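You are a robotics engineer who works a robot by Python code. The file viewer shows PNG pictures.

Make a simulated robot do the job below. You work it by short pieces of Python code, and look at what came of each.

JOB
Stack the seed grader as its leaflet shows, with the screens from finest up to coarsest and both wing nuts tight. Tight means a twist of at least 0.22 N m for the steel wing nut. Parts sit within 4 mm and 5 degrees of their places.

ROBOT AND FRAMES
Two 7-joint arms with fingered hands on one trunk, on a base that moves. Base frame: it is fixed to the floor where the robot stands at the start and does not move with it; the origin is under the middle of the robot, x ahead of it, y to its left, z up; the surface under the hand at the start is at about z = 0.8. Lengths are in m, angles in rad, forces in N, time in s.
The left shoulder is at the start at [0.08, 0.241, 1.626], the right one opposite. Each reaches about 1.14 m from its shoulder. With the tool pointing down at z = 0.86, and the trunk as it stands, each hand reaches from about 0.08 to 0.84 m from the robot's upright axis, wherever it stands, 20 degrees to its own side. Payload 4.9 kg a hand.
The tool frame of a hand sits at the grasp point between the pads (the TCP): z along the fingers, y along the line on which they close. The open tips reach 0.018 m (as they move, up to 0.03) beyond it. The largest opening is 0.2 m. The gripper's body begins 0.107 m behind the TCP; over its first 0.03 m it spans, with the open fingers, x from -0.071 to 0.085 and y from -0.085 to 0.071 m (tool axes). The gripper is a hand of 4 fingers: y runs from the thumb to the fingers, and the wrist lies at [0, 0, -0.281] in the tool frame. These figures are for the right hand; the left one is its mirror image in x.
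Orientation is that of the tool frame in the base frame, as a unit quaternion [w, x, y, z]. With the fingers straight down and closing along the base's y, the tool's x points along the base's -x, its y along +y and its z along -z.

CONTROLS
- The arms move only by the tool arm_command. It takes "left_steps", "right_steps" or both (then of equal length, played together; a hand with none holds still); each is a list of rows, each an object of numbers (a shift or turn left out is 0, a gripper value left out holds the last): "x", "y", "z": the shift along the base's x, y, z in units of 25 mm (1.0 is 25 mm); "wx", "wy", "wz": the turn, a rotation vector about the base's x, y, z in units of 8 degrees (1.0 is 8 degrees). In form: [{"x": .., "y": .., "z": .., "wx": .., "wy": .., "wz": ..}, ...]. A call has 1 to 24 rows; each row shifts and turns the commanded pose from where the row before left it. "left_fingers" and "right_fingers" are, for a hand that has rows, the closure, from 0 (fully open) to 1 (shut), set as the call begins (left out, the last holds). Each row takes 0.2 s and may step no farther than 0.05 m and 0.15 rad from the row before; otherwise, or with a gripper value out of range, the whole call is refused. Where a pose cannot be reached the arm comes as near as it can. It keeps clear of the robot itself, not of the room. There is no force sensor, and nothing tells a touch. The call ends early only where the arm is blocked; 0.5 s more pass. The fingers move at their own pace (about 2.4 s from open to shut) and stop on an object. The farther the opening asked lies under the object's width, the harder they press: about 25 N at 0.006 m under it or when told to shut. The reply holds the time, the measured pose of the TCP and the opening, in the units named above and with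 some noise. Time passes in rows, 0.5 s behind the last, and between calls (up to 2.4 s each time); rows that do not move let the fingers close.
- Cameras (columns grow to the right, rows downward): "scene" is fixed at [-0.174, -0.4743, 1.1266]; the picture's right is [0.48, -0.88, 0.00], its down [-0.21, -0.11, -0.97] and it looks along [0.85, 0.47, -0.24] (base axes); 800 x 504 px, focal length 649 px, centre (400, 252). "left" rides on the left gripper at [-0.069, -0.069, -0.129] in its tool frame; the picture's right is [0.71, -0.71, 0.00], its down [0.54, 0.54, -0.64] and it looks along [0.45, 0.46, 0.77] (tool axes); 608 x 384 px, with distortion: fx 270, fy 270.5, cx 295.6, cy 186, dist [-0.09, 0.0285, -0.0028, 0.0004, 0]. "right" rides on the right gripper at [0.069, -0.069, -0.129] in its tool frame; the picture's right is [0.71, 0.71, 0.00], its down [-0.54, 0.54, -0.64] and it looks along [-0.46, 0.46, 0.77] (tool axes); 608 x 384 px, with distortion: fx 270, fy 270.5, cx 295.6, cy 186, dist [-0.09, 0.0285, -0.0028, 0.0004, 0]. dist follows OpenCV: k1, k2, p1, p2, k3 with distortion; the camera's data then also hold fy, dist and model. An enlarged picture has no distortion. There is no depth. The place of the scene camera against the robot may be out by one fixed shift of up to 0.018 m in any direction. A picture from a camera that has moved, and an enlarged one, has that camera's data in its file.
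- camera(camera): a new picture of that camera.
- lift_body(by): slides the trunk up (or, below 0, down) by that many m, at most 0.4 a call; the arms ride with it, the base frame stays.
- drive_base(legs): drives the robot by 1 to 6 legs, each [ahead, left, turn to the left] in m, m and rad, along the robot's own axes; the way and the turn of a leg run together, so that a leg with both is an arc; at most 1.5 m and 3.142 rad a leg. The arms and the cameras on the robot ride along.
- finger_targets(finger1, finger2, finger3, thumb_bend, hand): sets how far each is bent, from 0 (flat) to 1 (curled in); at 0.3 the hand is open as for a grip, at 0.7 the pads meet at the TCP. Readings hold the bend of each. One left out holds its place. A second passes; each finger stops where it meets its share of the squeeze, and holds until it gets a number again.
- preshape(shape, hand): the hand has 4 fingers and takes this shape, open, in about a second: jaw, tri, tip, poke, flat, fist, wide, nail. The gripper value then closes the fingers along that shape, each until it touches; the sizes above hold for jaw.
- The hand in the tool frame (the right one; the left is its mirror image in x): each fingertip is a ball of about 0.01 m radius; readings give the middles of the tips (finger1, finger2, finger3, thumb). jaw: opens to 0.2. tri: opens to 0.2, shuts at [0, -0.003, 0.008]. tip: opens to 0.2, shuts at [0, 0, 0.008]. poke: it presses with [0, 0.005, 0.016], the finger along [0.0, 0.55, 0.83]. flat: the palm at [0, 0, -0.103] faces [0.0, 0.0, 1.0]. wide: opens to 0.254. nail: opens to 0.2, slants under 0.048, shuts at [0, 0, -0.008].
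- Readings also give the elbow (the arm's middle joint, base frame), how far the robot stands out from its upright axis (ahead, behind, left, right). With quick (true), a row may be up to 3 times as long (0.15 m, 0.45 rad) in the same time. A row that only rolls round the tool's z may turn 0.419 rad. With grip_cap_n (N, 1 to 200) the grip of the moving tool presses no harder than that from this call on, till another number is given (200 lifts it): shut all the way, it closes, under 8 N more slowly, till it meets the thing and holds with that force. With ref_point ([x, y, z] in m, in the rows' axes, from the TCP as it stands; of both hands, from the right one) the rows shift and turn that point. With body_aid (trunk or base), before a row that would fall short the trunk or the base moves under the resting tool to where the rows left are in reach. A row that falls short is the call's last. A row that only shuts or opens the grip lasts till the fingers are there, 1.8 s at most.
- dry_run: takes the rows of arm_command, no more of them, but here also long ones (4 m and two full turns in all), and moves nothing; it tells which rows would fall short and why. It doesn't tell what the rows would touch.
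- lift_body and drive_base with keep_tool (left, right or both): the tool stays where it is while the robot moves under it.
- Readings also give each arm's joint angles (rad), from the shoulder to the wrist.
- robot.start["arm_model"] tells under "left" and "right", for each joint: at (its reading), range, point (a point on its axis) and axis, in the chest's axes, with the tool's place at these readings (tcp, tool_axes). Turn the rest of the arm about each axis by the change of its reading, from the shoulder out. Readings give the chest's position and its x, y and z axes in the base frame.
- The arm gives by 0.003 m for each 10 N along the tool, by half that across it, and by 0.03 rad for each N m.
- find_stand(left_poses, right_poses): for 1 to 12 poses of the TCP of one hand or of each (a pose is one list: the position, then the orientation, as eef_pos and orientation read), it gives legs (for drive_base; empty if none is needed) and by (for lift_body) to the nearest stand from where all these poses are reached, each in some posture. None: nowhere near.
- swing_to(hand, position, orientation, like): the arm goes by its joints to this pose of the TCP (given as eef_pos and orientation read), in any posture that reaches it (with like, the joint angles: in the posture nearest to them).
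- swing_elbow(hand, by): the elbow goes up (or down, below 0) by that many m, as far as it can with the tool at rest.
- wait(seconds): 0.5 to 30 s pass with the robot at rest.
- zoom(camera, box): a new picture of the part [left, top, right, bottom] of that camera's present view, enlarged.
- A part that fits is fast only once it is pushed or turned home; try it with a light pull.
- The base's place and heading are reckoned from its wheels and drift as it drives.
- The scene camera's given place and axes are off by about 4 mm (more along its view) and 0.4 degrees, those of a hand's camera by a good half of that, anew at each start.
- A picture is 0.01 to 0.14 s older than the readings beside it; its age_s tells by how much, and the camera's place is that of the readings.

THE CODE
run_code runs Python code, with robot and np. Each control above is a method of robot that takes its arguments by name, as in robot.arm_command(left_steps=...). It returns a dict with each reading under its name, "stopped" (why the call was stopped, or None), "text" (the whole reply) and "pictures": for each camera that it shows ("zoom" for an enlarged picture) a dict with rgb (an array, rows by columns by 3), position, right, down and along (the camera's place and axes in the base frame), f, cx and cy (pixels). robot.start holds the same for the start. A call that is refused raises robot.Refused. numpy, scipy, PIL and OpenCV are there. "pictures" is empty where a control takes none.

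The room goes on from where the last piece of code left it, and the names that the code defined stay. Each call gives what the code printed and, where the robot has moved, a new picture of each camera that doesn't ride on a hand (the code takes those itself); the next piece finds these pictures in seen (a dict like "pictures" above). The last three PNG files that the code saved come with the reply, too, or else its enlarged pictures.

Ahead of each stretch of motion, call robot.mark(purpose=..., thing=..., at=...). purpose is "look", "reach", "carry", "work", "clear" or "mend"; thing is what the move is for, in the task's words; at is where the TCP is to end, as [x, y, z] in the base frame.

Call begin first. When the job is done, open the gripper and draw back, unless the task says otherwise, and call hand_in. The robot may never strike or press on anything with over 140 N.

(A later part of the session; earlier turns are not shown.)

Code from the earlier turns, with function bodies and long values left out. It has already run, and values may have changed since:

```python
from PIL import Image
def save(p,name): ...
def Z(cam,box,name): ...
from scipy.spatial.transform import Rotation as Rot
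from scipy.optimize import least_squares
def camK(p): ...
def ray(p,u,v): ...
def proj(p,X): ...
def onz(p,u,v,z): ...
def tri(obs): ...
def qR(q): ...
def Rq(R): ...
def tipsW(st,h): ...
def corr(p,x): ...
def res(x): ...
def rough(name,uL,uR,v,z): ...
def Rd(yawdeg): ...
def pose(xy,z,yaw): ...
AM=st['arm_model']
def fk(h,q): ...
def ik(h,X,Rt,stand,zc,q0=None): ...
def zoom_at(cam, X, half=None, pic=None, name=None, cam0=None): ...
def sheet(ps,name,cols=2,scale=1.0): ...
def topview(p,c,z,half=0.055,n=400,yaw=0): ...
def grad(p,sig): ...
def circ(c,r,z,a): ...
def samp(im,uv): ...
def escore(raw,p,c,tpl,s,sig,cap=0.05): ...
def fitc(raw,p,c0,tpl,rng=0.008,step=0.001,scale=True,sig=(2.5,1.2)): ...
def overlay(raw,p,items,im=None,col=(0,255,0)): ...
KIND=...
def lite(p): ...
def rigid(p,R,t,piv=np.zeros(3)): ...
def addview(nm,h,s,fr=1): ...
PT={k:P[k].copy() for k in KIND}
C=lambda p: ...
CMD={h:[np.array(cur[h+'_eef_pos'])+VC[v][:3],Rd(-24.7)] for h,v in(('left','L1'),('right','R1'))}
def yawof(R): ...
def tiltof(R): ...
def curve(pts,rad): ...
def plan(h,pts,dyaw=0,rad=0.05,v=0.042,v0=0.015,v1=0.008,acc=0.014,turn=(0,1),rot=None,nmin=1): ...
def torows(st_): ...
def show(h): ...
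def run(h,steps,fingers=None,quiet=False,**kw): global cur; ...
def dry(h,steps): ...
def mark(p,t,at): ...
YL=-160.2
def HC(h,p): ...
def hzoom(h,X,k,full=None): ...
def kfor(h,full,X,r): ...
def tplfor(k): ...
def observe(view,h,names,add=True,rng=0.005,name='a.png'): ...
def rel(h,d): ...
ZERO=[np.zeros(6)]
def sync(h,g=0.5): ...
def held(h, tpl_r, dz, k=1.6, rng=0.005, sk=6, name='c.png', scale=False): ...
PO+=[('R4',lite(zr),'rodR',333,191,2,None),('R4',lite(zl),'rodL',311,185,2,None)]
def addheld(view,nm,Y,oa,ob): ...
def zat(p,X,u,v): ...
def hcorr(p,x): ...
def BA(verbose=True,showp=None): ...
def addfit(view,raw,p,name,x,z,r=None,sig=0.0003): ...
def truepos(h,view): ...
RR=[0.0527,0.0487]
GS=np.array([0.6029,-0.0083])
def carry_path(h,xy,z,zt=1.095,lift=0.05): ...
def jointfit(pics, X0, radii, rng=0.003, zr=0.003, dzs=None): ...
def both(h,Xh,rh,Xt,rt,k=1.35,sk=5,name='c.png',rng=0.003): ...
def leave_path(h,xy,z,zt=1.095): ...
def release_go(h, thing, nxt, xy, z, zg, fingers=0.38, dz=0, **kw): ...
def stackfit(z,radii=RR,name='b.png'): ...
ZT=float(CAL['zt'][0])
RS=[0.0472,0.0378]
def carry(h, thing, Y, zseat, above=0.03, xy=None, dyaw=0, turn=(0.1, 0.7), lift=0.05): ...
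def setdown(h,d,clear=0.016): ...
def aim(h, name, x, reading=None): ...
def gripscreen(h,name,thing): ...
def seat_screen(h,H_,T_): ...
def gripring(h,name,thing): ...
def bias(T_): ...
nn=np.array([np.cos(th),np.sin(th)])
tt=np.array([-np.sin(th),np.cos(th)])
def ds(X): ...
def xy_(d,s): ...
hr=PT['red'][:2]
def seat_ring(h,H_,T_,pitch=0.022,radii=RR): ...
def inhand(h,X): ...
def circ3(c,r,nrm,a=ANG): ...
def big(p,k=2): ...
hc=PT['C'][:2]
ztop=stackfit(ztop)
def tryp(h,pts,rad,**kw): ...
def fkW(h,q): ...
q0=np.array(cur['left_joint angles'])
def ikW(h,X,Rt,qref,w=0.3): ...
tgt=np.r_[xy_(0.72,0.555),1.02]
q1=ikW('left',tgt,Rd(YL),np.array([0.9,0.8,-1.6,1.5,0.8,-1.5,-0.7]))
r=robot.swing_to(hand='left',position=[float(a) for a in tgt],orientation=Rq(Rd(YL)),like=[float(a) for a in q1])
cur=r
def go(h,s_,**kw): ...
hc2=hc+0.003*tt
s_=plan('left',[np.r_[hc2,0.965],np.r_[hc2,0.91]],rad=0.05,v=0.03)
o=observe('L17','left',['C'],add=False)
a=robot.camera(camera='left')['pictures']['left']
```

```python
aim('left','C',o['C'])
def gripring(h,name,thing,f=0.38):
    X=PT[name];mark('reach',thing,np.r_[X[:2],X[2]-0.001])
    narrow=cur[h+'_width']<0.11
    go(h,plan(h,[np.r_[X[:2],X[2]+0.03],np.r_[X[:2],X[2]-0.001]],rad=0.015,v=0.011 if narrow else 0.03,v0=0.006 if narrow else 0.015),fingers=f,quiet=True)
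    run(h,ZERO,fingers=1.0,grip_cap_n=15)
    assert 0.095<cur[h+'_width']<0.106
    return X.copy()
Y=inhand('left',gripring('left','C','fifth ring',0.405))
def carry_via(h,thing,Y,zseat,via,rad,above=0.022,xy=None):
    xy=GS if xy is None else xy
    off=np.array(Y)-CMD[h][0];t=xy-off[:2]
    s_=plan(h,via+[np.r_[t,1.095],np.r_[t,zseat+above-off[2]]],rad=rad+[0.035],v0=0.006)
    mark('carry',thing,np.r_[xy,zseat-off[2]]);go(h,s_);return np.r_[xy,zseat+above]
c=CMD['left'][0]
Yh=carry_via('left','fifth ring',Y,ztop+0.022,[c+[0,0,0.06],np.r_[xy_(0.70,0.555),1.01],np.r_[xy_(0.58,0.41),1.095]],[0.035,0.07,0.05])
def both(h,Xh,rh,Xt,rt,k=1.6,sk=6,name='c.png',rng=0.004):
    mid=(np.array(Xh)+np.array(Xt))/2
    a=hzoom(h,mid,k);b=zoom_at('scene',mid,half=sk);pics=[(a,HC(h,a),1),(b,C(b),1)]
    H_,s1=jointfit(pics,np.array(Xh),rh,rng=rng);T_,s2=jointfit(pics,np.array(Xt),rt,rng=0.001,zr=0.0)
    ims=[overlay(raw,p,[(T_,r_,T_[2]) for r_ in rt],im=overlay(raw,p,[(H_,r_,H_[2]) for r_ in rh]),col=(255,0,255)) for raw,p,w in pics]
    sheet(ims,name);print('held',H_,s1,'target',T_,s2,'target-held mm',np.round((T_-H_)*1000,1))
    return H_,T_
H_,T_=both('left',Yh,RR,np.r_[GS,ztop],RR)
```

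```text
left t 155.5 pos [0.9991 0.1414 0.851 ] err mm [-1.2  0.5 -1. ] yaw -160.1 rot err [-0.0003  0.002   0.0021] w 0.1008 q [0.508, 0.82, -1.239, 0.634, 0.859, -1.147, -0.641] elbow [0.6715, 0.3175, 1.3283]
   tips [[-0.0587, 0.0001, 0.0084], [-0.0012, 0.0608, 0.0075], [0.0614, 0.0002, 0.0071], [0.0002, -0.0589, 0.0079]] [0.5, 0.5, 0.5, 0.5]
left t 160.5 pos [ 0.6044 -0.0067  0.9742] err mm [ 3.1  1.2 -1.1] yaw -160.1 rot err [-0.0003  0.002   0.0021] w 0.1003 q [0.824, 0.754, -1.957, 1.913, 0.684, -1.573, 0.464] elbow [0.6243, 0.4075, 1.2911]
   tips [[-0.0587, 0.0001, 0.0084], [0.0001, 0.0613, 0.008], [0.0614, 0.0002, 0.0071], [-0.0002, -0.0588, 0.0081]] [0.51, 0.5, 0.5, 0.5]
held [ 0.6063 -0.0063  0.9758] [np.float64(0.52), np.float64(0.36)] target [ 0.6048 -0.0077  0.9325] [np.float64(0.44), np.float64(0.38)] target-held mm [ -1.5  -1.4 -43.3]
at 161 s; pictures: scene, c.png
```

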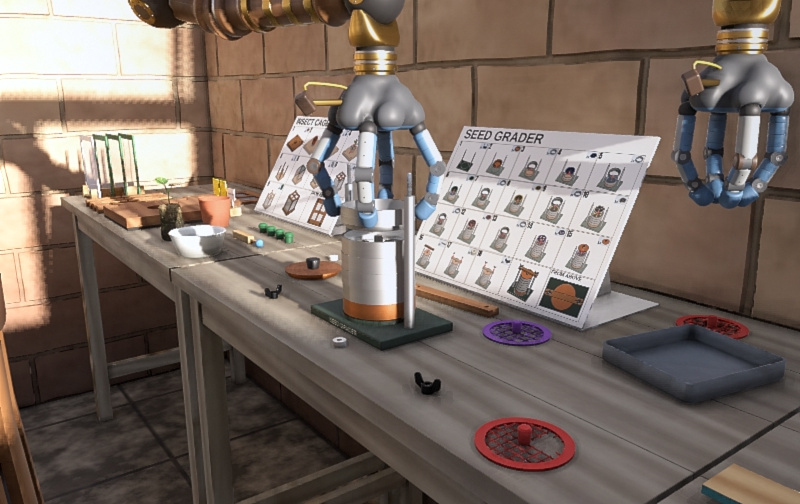

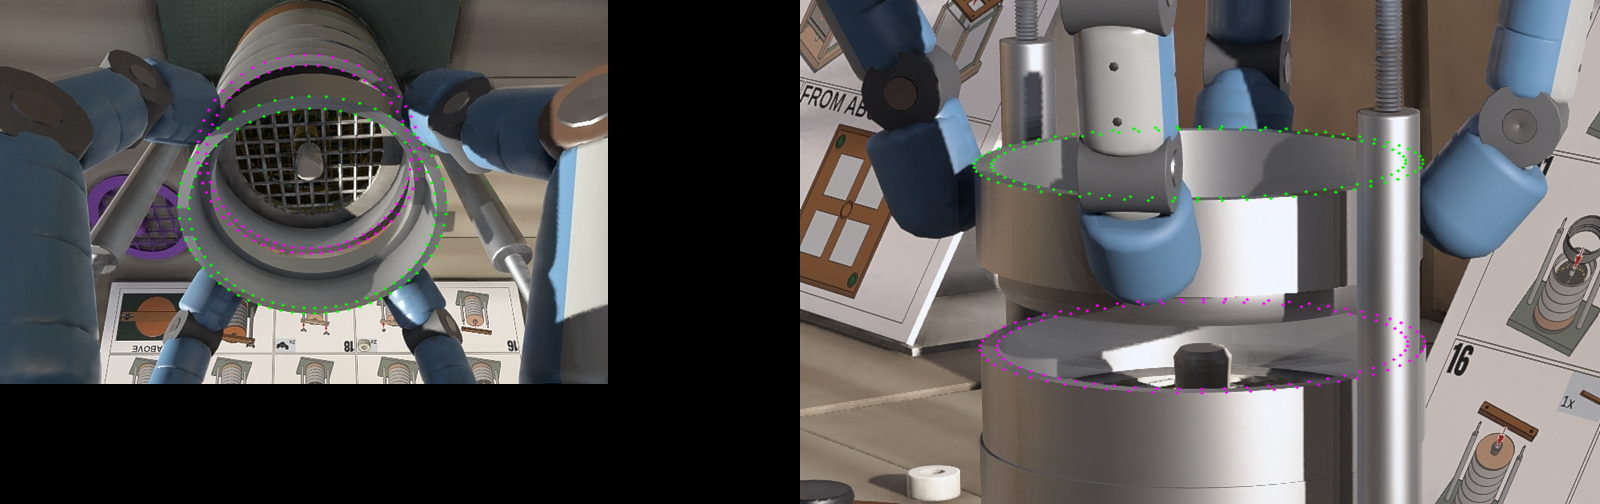

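```python
X=seat_ring('left',H_,bias(T_))
```

```text
left t 161.5 pos [ 0.6017 -0.0075  0.9534] err mm [2.5 1.9 0.1] yaw -160.1 rot err [0.0013 0.0043 0.0021] w 0.1003 q [0.819, 0.737, -1.974, 1.869, 0.665, -1.538, 0.456] elbow [0.6169, 0.4047, 1.2797]
   tips [[-0.0587, 0.0001, 0.0084], [0.0001, 0.0613, 0.008], [0.0614, 0.0002, 0.0071], [-0.0002, -0.0588, 0.0081]] [0.51, 0.5, 0.5, 0.5]
now [ 0.6036 -0.0086  0.9557] [np.float64(0.52), np.float64(0.36)] above seat mm 0.7
at 161 s; pictures: scene, b.png
```

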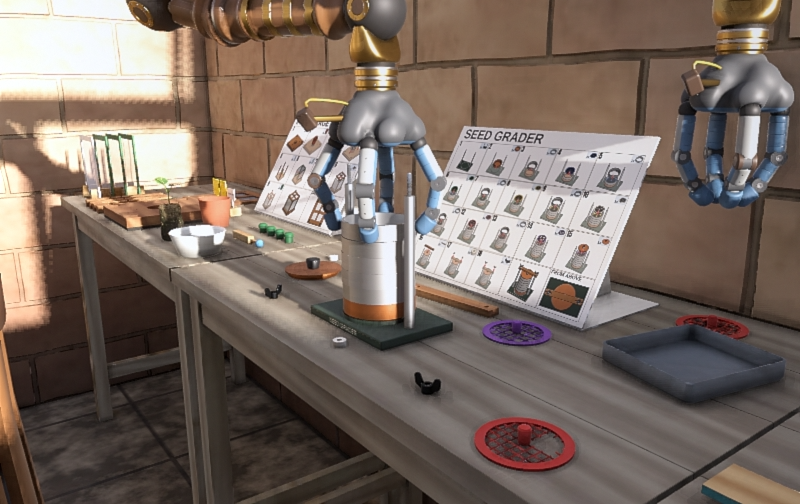

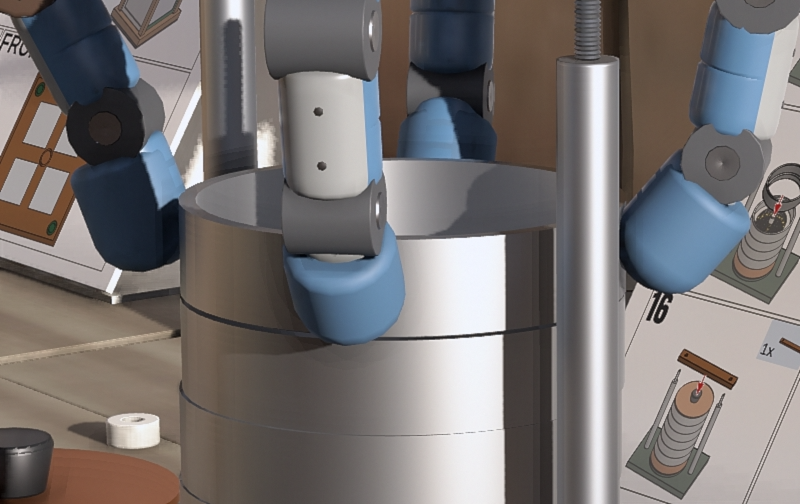

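```python
sync('left',0.6);c=CMD['left'][0]
pts=[np.r_[c[:2],1.095],np.r_[xy_(0.58,0.41),1.095],np.r_[xy_(0.70,0.56),1.05],np.r_[hc2,1.005]]
s_=plan('left',pts,rad=[0.035,0.05,0.07],v0=0.006)
mark('clear','fifth ring',np.r_[hc2,1.005])
go('left',ZERO*2+s_,fingers=0.405)
ztop=stackfit(ztop+0.022)
mark('reach','red screen',np.r_[hr,ZT+0.023])
cur=robot.lift_body(by=-0.12);print(cur['stopped'],cur['chest position'])
for h in('left','right'):CMD[h][0][2]-=0.12;show(h)
PT['C2']=np.r_[PT['C'][:2],0.831];KIND['C2']='pan'
oL=observe('L18','left',['C2'],add=False,name='a.png');oR=observe('R18','right',['red'],add=False,name='c.png')
```

```text
left t 167.5 pos [1.0017 0.1423 1.0066] err mm [ 0.2 -1.4  1.6] yaw -160.1 rot err [-0.0003  0.002   0.0021] w 0.1187 q [0.78, 1.066, -1.63, 1.161, 1.119, -1.326, -0.34] elbow [0.7171, 0.4255, 1.4077]
   tips [[-0.0684, 0.0007, 0.0079], [-0.0002, 0.0694, 0.0084], [0.0685, 0.0, 0.0074], [-0.0001, -0.069, 0.0077]] [0.46, 0.46, 0.46, 0.46]
stack rim z 0.9545, right of axis 1.0 mm
None [0.1691, 0.1447, 1.5069]
left t 169.6 pos [1.0022 0.143  0.8864] err mm [ 0.7 -0.7  1.4] yaw -160.1 rot err [-0.0003  0.002   0.0021] w 0.1187 q [0.777, 1.072, -1.635, 1.157, 1.126, -1.321, -0.342] elbow [0.7171, 0.4245, 1.2885]
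   tips [[-0.0684, 0.0007, 0.0079], [-0.0002, 0.0694, 0.0084], [0.0685, 0.0, 0.0074], [-0.0001, -0.069, 0.0077]] [0.46, 0.46, 0.46, 0.46]
right t 169.6 pos [ 0.801  -0.4367  0.878 ] err mm [-2.   2.7  3. ] yaw -70.0 rot err [0.0028 0.0005 0.0026] w 0.023 q [0.494, 1.07, -1.522, 0.869, 1.148, -1.285, -0.356] elbow [0.404, -0.3965, 1.2943]
   tips [[0.0209, -0.0004, 0.0084], [0.0004, 0.0211, 0.0078], [-0.0212, -0.0002, 0.0083], [0.0001, -0.0204, 0.0078]] [0.65, 0.65, 0.66, 0.65]
C2 d mm [ 1.4 -0.5] scale 0.997 score 0.61
red d mm [ 0.2 -0.4] scale 1.002 score 0.46
at 170 s; pictures: scene, b.png, a.png, c.png
```

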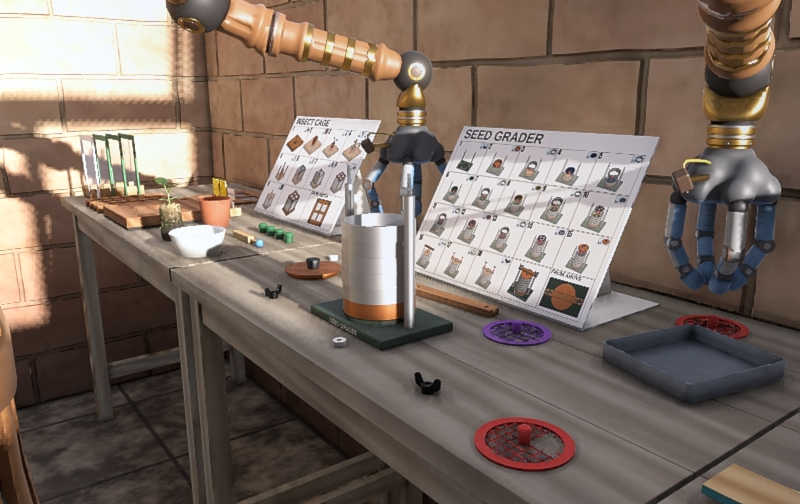

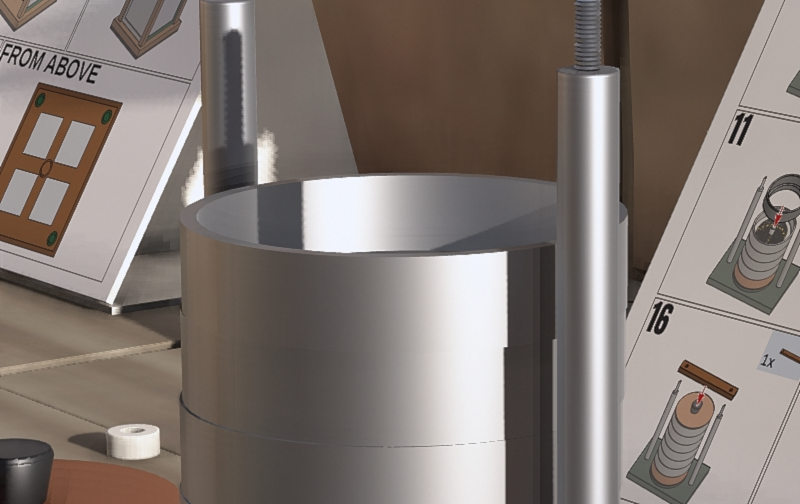

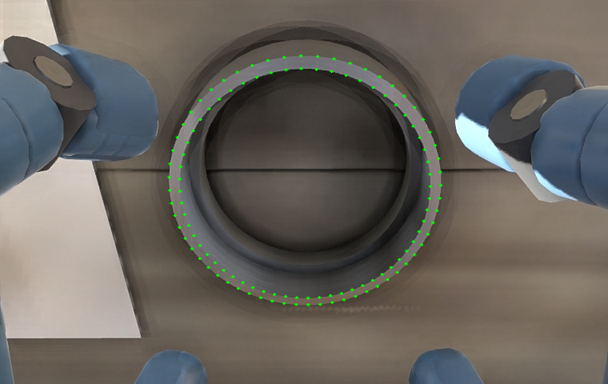

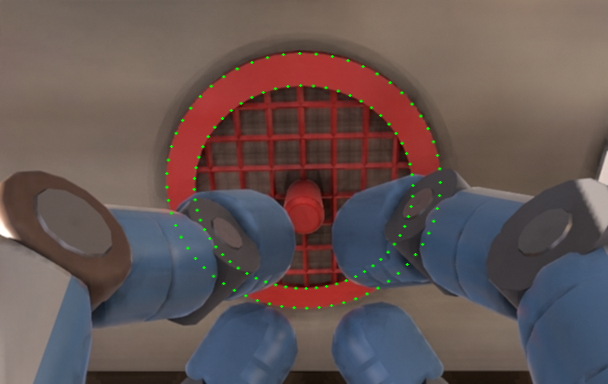

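```python
aim('right','red',oR['red']);aim('left','C2',oL['C2']);CMD['right'][0][2]=0.8772
def gripscreen(h,name,thing):
    X=PT[name];mark('reach',thing,np.r_[X[:2],ZT+0.023])
    wide=cur[h+'_width']>0.06
    go(h,plan(h,[np.r_[X[:2],ZT+0.045],np.r_[X[:2],ZT+0.0232]],rad=0.02,v=0.014 if wide else 0.025),fingers=0.85,quiet=True)
    run(h,ZERO*2,fingers=1.0,grip_cap_n=12)
    assert 0.004<cur[h+'_width']<0.016
    return X.copy()
YR_=inhand('right',gripscreen('right','red','red screen'))
YL_=inhand('left',gripring('left','C2','sixth ring',0.405))
mark('carry','red screen',np.r_[GS,ztop+0.004])
cur=robot.lift_body(by=0.12);print(cur['stopped'],cur['chest position'])
for h in('left','right'):CMD[h][0][2]+=0.12;show(h)
YR_[2]+=0.12;YL_[2]+=0.12
```

```text
right t 172.6 pos [ 0.8036 -0.4404  0.8254] err mm [ 0.6 -1.   0.8] yaw -70.0 rot err [0.0028 0.0005 0.0026] w 0.0106 q [0.38, 1.025, -1.475, 0.635, 1.159, -1.187, -0.469] elbow [0.4303, -0.3566, 1.2794]
   tips [[0.013, 0.0003, 0.008], [0.0001, 0.0127, 0.0082], [-0.0137, -0.0003, 0.0079], [-0.0009, -0.0169, 0.0086]] [0.69, 0.69, 0.68, 0.67]
left t 175.7 pos [1.0017 0.1402 0.8297] err mm [ 1.4 -0.7 -0.3] yaw -160.1 rot err [-0.0003  0.002   0.0021] w 0.1007 q [0.716, 1.007, -1.625, 1.011, 1.1, -1.241, -0.403] elbow [0.7089, 0.4002, 1.2668]
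   tips [[-0.0601, -0.0003, 0.0083], [-0.0002, 0.0591, 0.0082], [0.0607, 0.0005, 0.0079], [0.0003, -0.0602, 0.008]] [0.5, 0.5, 0.5, 0.5]
None [0.1706, 0.1433, 1.6249]
left t 177.8 pos [1.0027 0.1395 0.9502] err mm [ 1.4 -0.9  0.4] yaw -160.1 rot err [-0.0007  0.0039  0.0021] w 0.1007 q [0.719, 1.018, -1.642, 1.018, 1.114, -1.234, -0.394] elbow [0.71, 0.3991, 1.3868]
   tips [[-0.0601, -0.0003, 0.0083], [-0.0002, 0.0591, 0.0082], [0.0607, 0.0005, 0.0079], [0.0003, -0.0602, 0.008]] [0.5, 0.5, 0.5, 0.5]
right t 177.8 pos [ 0.8025 -0.44    0.9435] err mm [-0.9  0.1 -1.7] yaw -70.0 rot err [0.0028 0.0005 0.0026] w 0.0108 q [0.387, 1.03, -1.496, 0.648, 1.173, -1.183, -0.461] elbow [0.4264, -0.3575, 1.3972]
   tips [[0.013, 0.0003, 0.008], [-0.0009, 0.011, 0.0088], [-0.0137, -0.0003, 0.0079], [-0.0009, -0.0169, 0.0086]] [0.69, 0.69, 0.68, 0.67]
at 178 s; pictures: scene
```

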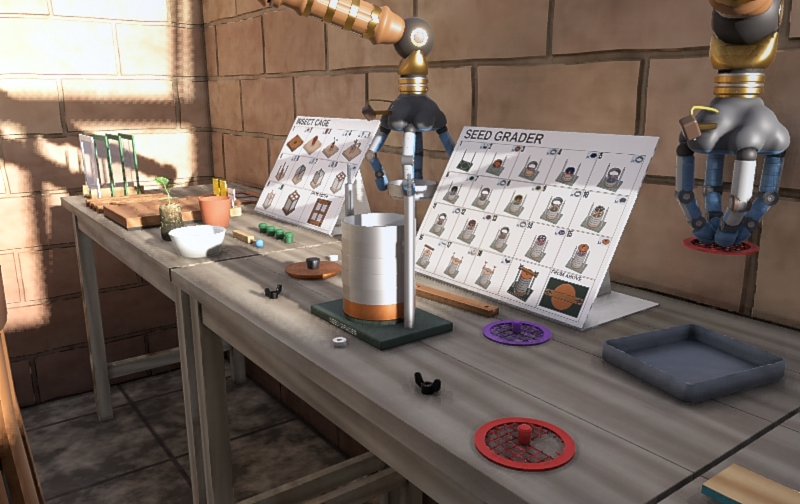

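```python
Y=inhand('right',YR_)
Yh=carry_via('right','red screen',Y,ztop-0.016,[np.r_[xy_(0.70,-0.07),1.02],np.r_[xy_(0.575,0.075),1.095]],[0.08,0.05],above=0.028)
H_,T_=both('right',Yh,RS,np.r_[GS,ztop],RR)
```

```text
right t 182.5 pos [ 0.6051 -0.0061  0.9858] err mm [-0.5  0.9 -0.3] yaw -70.0 rot err [0.0011 0.0016 0.0026] w 0.0105 q [0.518, 0.785, -1.834, 1.819, 0.749, -1.56, 0.634] elbow [0.3436, -0.3354, 1.303]
   tips [[0.0132, -0.0016, 0.0079], [-0.0009, 0.011, 0.0088], [-0.0142, -0.0014, 0.0076], [-0.0004, -0.0156, 0.0074]] [0.69, 0.69, 0.68, 0.67]
held [ 0.6035 -0.0077  0.9661] [np.float64(0.39), np.float64(0.35)] target [ 0.6033 -0.0091  0.9545] [np.float64(0.38), np.float64(0.4)] target-held mm [ -0.1  -1.4 -11.6]
at 183 s; pictures: scene, c.png
```

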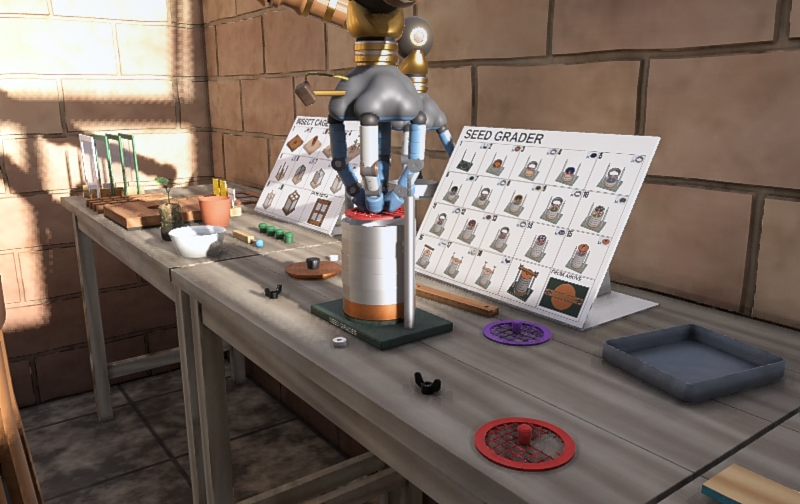

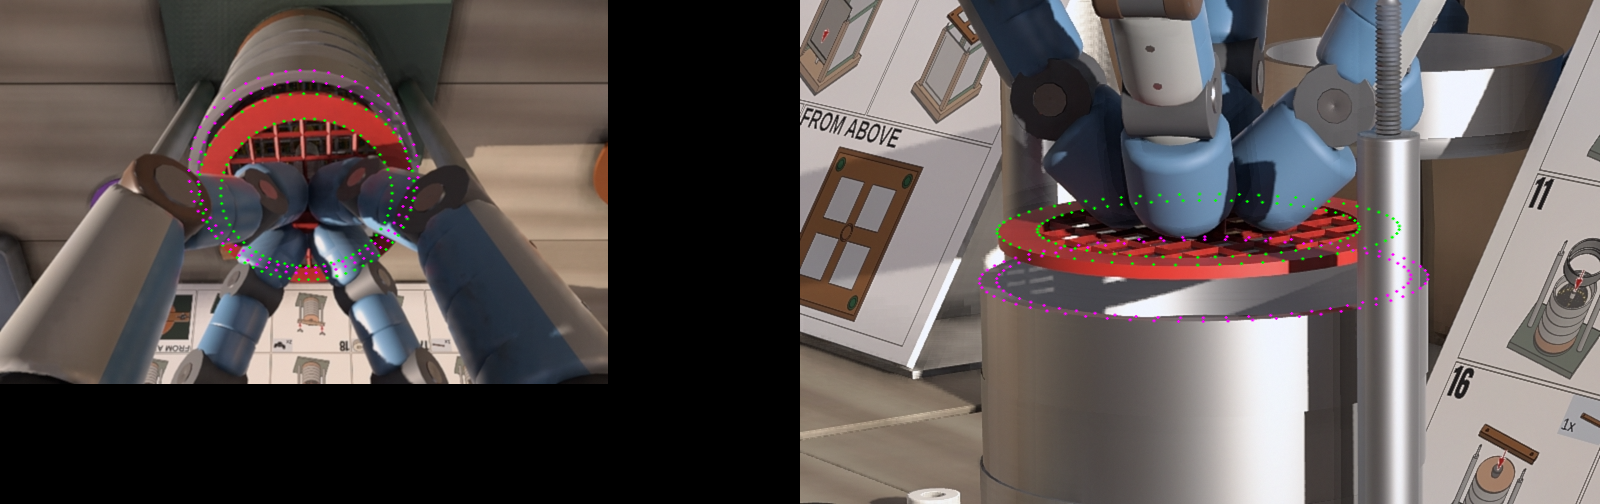

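```python
seat_screen('right',H_,T_)
```

```text
right t 183.7 pos [ 0.6047 -0.0087  0.9601] err mm [-0.7 -0.3  1.6] yaw -70.0 rot err [0.0011 0.0016 0.0026] w 0.0105 q [0.52, 0.764, -1.854, 1.763, 0.726, -1.515, 0.609] elbow [0.3404, -0.3297, 1.2944]
   tips [[0.0132, -0.0016, 0.0079], [-0.0009, 0.011, 0.0088], [-0.0142, -0.0014, 0.0076], [-0.0004, -0.0156, 0.0074]] [0.69, 0.69, 0.68, 0.67]
asked -27.6, went -25.7 mm
at 184 s; pictures: scene, b.png
```

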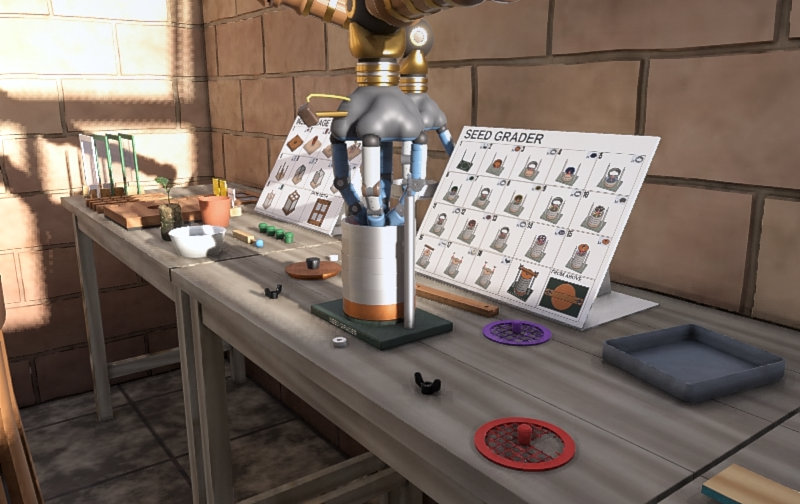

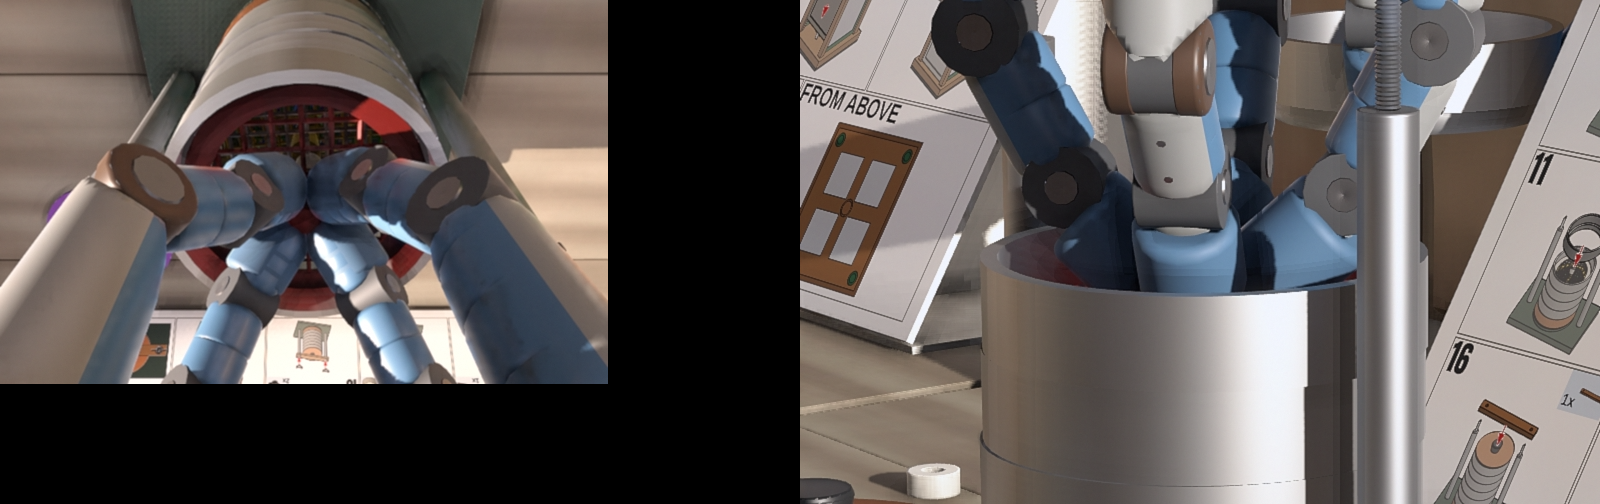

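```python
def release_go(h,thing,nxt,xy,z,zg,fingers=0.38,zt=1.085,**kw):
    pts,rad=leave_path(h,xy,z,zt=zt);s_=plan(h,pts,rad=rad,v0=0.006,**kw)
    mark('clear',thing,np.r_[xy,z]);go(h,ZERO*2+s_,fingers=fingers)
release_go('right','red screen','purple screen',xy_(0.668,0.045),0.90,ZT+0.023,fingers=0.885,zt=1.075)
ztop=stackfit(ztop)
oR=observe('R19','right',['purple'],add=False)
Y=inhand('left',YL_)
Yh=carry_via('left','sixth ring',Y,ztop+0.022,[np.r_[xy_(0.70,0.555),1.01],np.r_[xy_(0.58,0.41),1.095]],[0.07,0.05])
H_,T_=both('left',Yh,RR,np.r_[GS,ztop],RR)
```

```text
right t 188.6 pos [ 0.6259 -0.2364  0.8995] err mm [-0.6 -0.3 -0.5] yaw -70.0 rot err [ 0.0044 -0.0007  0.0026] w 0.0228 q [0.843, 0.834, -1.906, 1.553, 0.808, -1.307, 0.168] elbow [0.2652, -0.401, 1.3143]
   tips [[0.0219, -0.0007, 0.0078], [-0.0006, 0.021, 0.0078], [-0.0217, 0.0001, 0.008], [-0.0003, -0.0216, 0.0086]] [0.65, 0.65, 0.66, 0.66]
stack rim z 0.9545, right of axis 1.0 mm
purple d mm [-0.4 -1.4] scale 1.002 score 0.49
left t 192.9 pos [ 0.6026 -0.0089  0.9986] err mm [-0.2  0.   0.5] yaw -160.1 rot err [-0.0003  0.002   0.0021] w 0.1011 q [0.801, 0.78, -1.93, 1.951, 0.717, -1.606, 0.494] elbow [0.633, 0.4047, 1.2971]
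   tips [[-0.0589, -0.0004, 0.0085], [-0.0002, 0.0591, 0.0082], [0.0607, 0.0005, 0.0079], [0.0003, -0.0602, 0.008]] [0.5, 0.5, 0.5, 0.5]
held [ 0.603  -0.0084  0.9983] [np.float64(0.53), np.float64(0.45)] target [ 0.6029 -0.0091  0.9546] [np.float64(0.46), np.float64(0.33)] target-held mm [ -0.1  -0.7 -43.7]
at 193 s; pictures: scene, b.png, a.png, c.png
```

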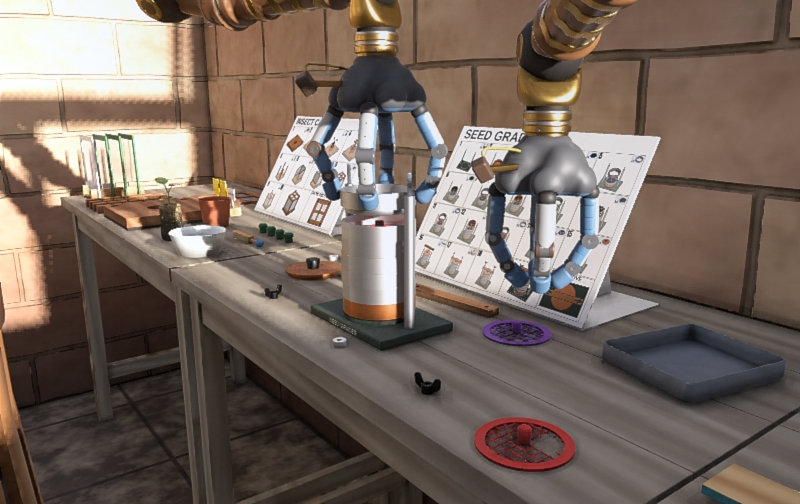

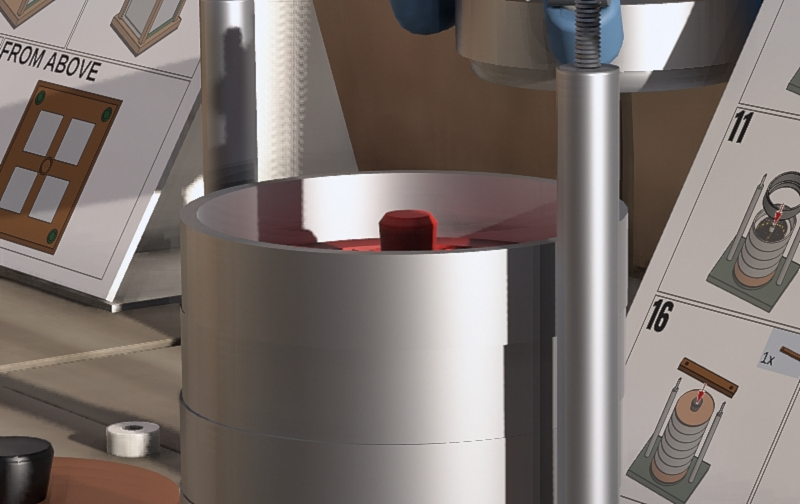

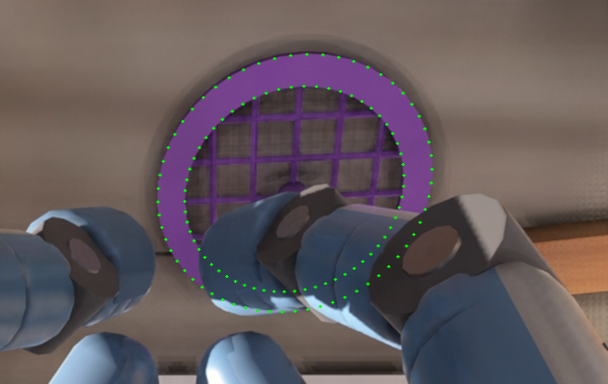

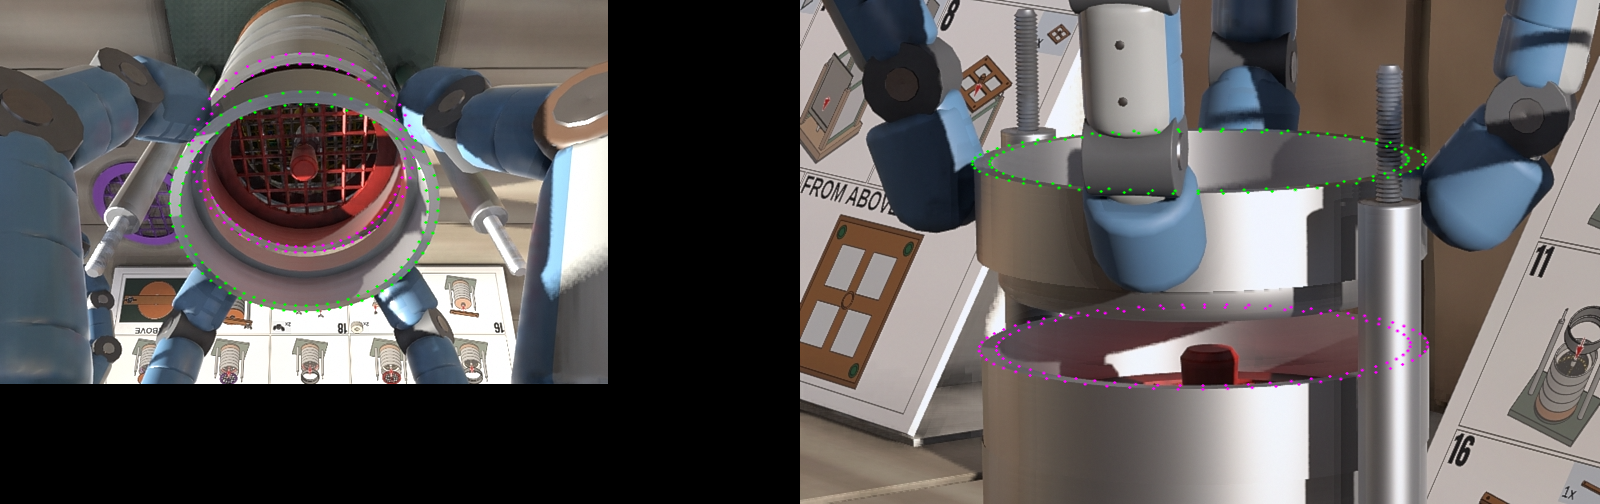

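```python
addview('L20','left',cur)
zrL=hzoom('left',PT['rodR']-[0,0,0.008],6);zlL=hzoom('left',PT['rodL']-[0,0,0.008],6)
sheet([big(overlay(z,HC('left',z),[(PT[k],0.003,PT[k][2]),(PT[k],0.007,PT[k][2]-0.03)])) for z,k in((zrL,'rodR'),(zlL,'rodL'))],'a.png',cols=1)
print(proj(HC('left',zrL),PT['rodR'])*2,proj(HC('left',zlL),PT['rodL'])*2)
X=seat_ring('left',H_,bias(T_))
```

```text
[[557.6752 492.7823]] [[658.521  493.6482]]
left t 194.1 pos [ 0.6035 -0.009   0.9756] err mm [ 0.8  0.2 -0.1] yaw -160.1 rot err [-0.0003  0.002   0.0021] w 0.1011 q [0.801, 0.773, -1.957, 1.906, 0.702, -1.559, 0.483] elbow [0.6289, 0.4052, 1.294]
   tips [[-0.0589, -0.0004, 0.0085], [-0.0002, 0.0591, 0.0082], [0.0607, 0.0005, 0.0079], [0.0003, -0.0602, 0.008]] [0.5, 0.5, 0.5, 0.5]
now [ 0.6033 -0.0092  0.9767] [np.float64(0.51), np.float64(0.38)] above seat mm 0.1
at 194 s; pictures: scene, a.png, b.png
```

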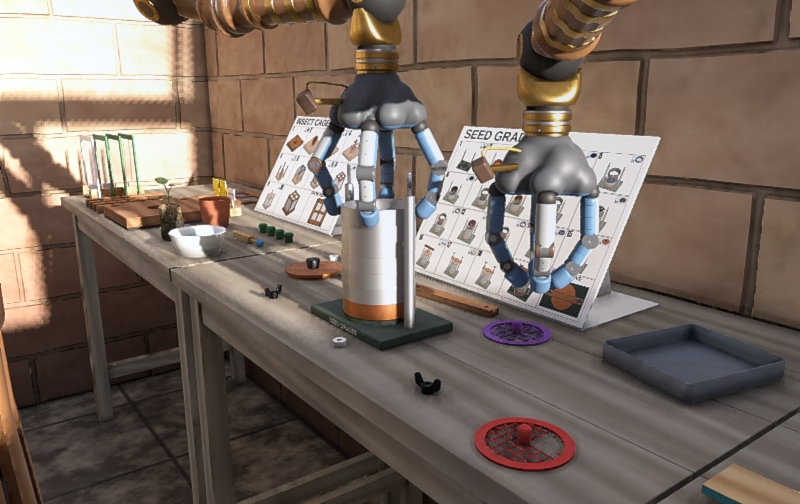

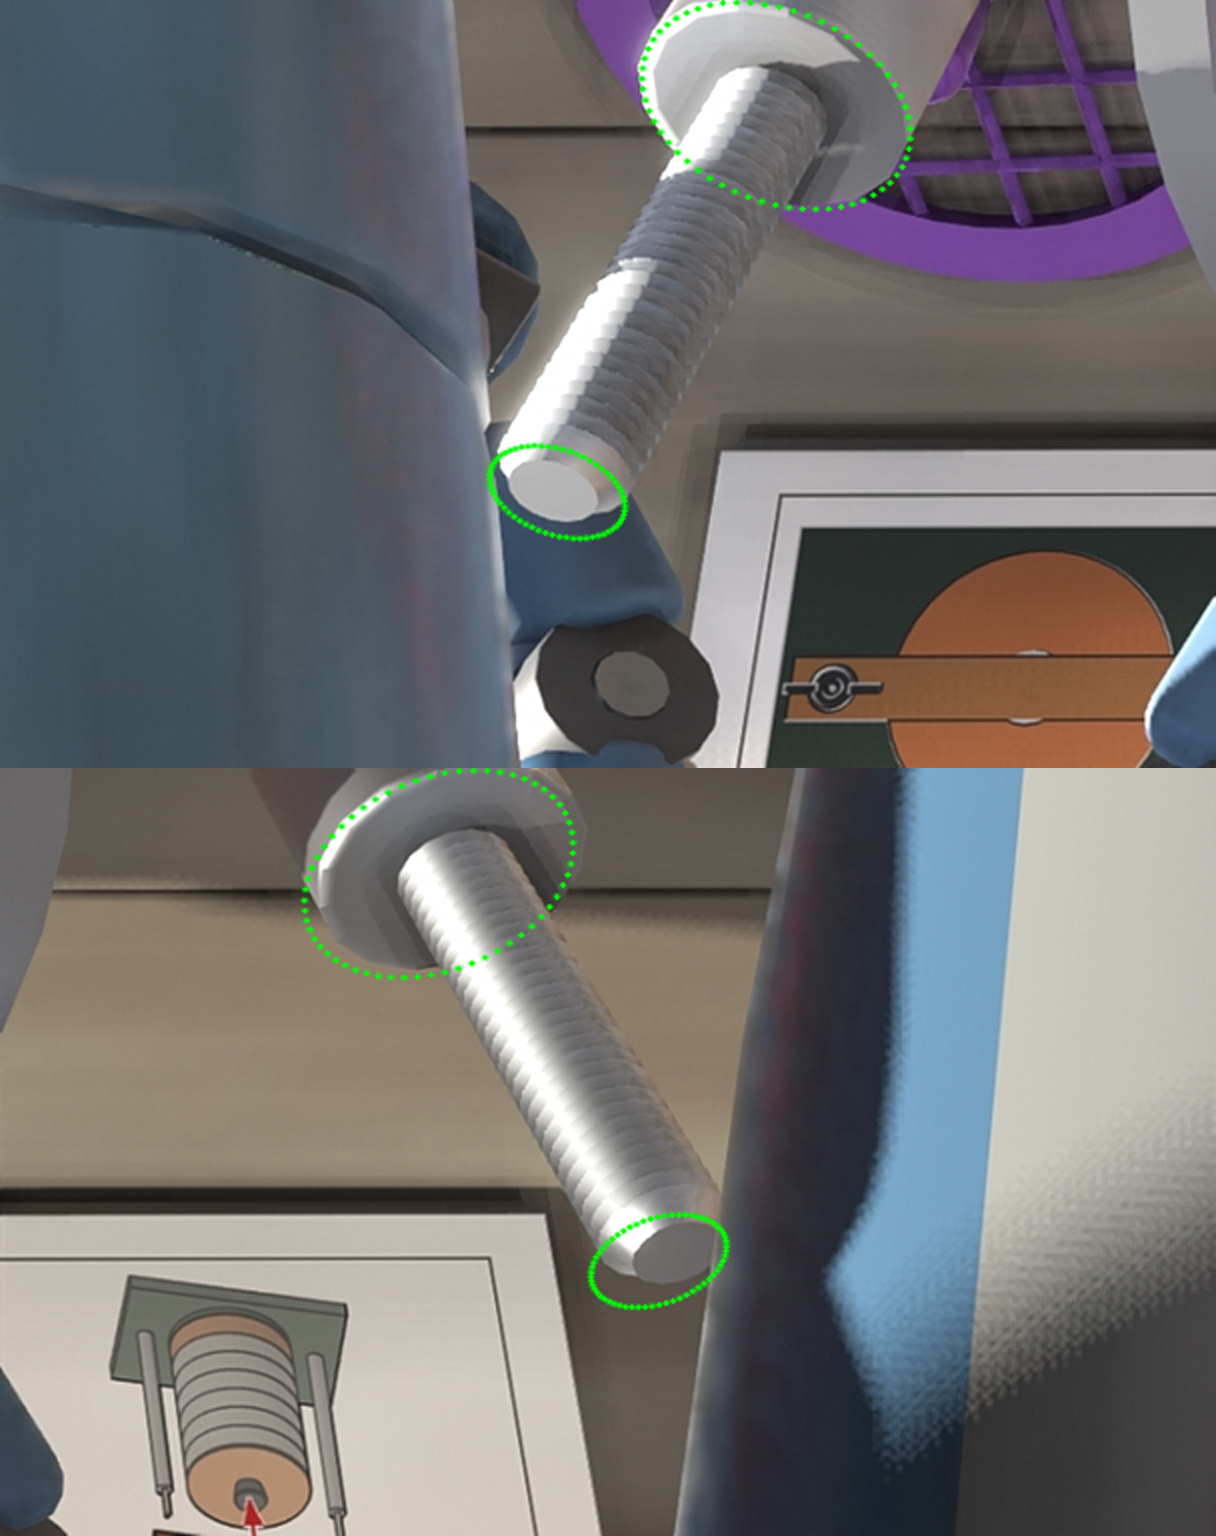

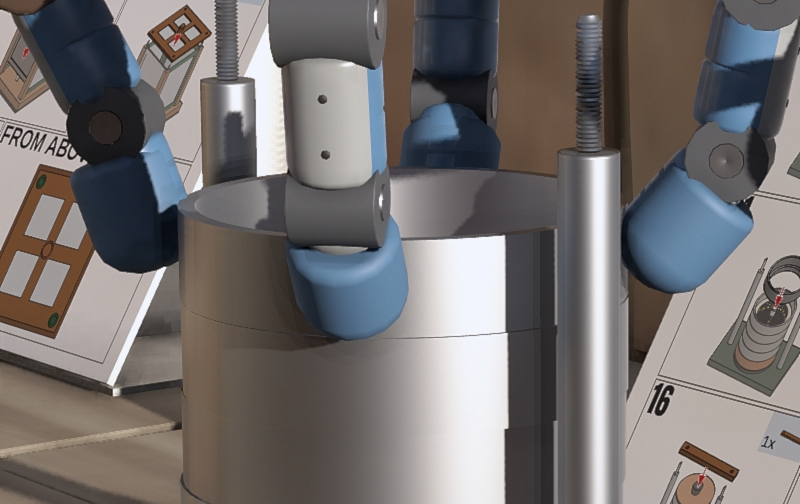

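```python
PO+=[('L20',lite(zrL),'rodR',276.5,245.5,2,None),('L20',lite(zlL),'rodL',338.5,243,2,None)]
rdR=np.array(cur['right_eef_pos'])
release_go('left','sixth ring','lid',PT['lid'][:2],0.895,0.83,zt=1.085)
ztop=stackfit(ztop+0.022)
oL=observe('L21','left',['lid','wF'],add=True)
aim('right','purple',oR['purple'],[0.6259,-0.2364,0.8995])
Y=inhand('right',gripscreen('right','purple','purple screen'))
Yh=carry('right','purple screen',Y,ztop-0.016,above=0.028)
H_,T_=both('right',Yh,RS,np.r_[GS,ztop],RR)
```

```text
left t 199.4 pos [0.7761 0.2346 0.8945] err mm [-0.2  0.2 -0.5] yaw -160.1 rot err [-0.0003  0.002   0.0021] w 0.1232 q [1.281, 0.927, -2.098, 1.682, 0.822, -1.23, -0.079] elbow [0.5896, 0.5676, 1.339]
   tips [[-0.0709, 0.0005, 0.0082], [-0.0004, 0.0708, 0.0075], [0.0713, -0.0002, 0.0078], [0.0, -0.0729, 0.0074]] [0.46, 0.45, 0.45, 0.45]
stack rim z 0.9765, right of axis 0.9 mm
lid d mm [-0.5  1.7] scale 0.997 score 0.65
wF d mm [-1.   1.6] scale 1.000 score 0.67
right t 202.2 pos [ 0.652  -0.2026  0.8248] err mm [ 0.4 -1.1  0.2] yaw -70.0 rot err [0.0011 0.0016 0.0026] w 0.0076 q [0.658, 0.747, -1.843, 1.292, 0.785, -1.18, 0.136] elbow [0.3053, -0.3485, 1.2915]
   tips [[0.0142, -0.0003, 0.0091], [0.0006, 0.0147, 0.0084], [-0.0152, 0.0007, 0.0083], [0.0003, -0.0129, 0.0082]] [0.68, 0.68, 0.68, 0.69]
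right t 205.8 pos [ 0.6016 -0.0079  1.0083] err mm [-0.3  0.2 -0.6] yaw -70.0 rot err [0.0011 0.0016 0.0026] w 0.0079 q [0.525, 0.799, -1.817, 1.857, 0.768, -1.597, 0.642] elbow [0.3462, -0.3386, 1.3063]
   tips [[0.0126, 0.0, 0.0086], [0.0006, 0.0147, 0.0084], [-0.0148, -0.0004, 0.0081], [0.0003, -0.0129, 0.0082]] [0.68, 0.68, 0.68, 0.69]
held [ 0.6054 -0.0081  0.9853] [np.float64(0.38), np.float64(0.31)] target [ 0.6053 -0.008   0.9761] [np.float64(0.37), np.float64(0.42)] target-held mm [-0.   0.1 -9.2]
at 206 s; pictures: scene, b.png, a.png, c.png
```

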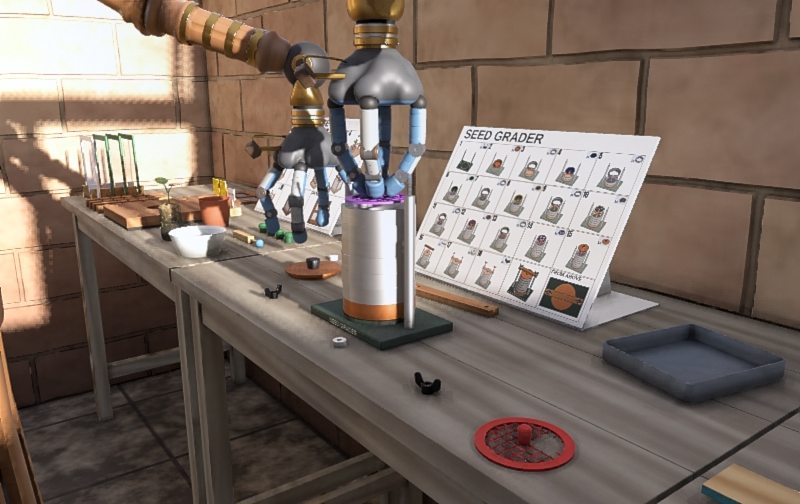

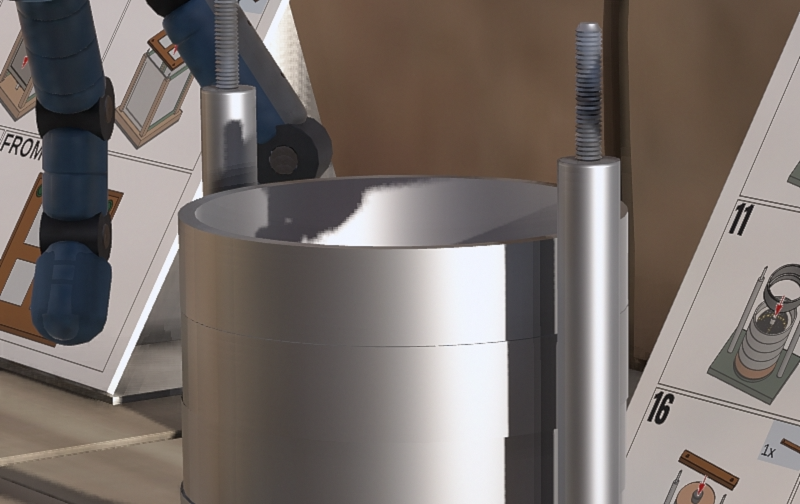

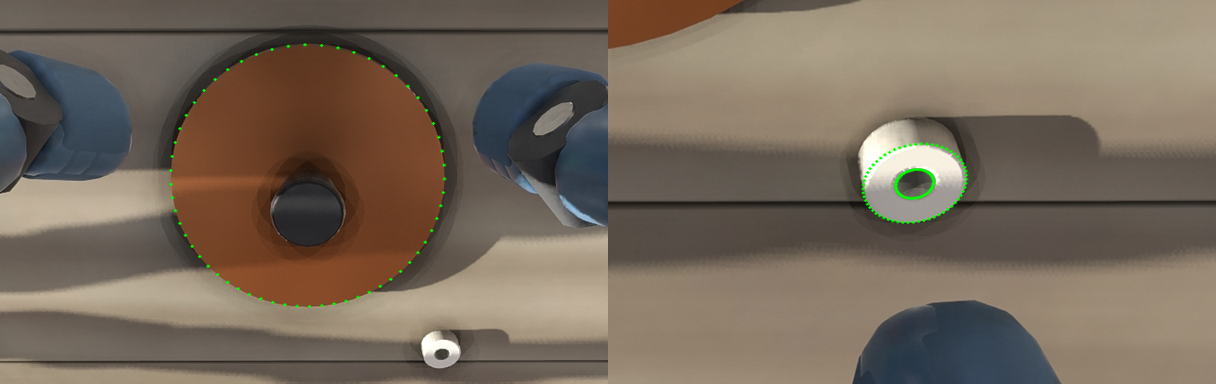

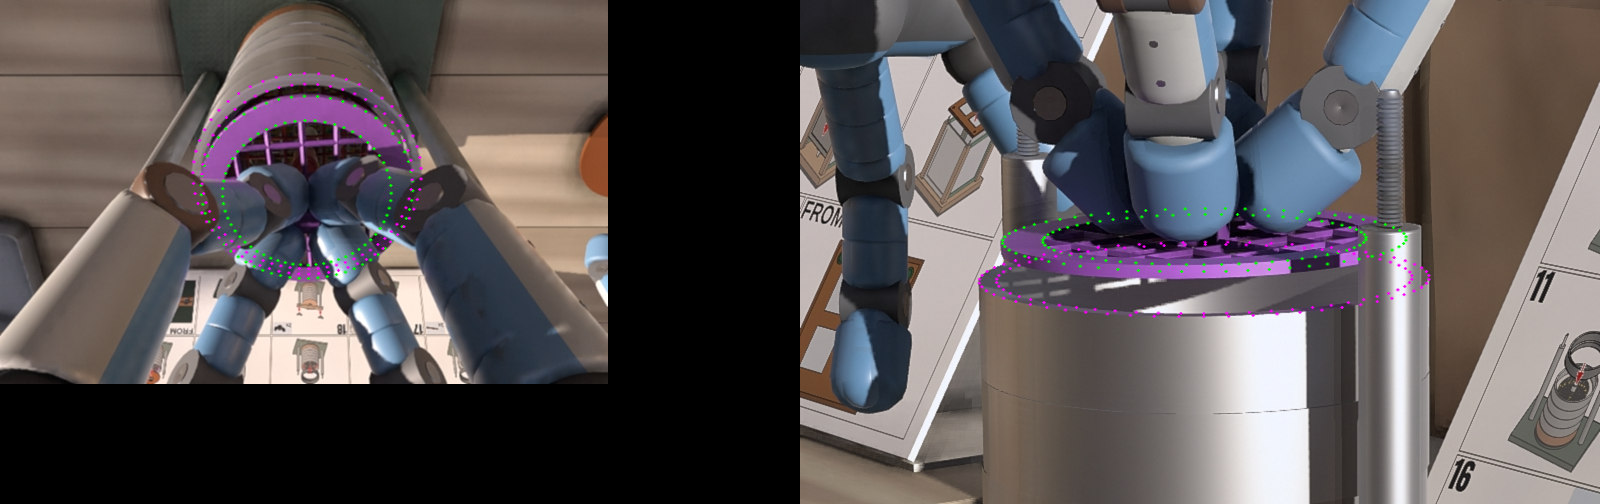

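```python
def close(h,H_,rh,T_,rt):
    b=zoom_at('scene',(H_+T_)/2,half=6);a=hzoom(h,np.r_[GS-0.035*nn,H_[2]],2.8)
    ov=lambda raw,p:overlay(raw,p,[(T_,r_,T_[2]) for r_ in rt],col=(255,0,255),im=overlay(raw,p,[(H_,r_,H_[2]) for r_ in rh]))
    Image.fromarray(big(ov(b,C(b))[150:350,150:650],3)).save('b.png');Image.fromarray(big(ov(a,HC(h,a)))).save('a.png')
close('right',np.array([0.604,-0.0081,0.987]),RS,np.array([0.6045,-0.0084,0.9765]),RR)
```

```text
at 206 s; pictures: b.png, a.png
```

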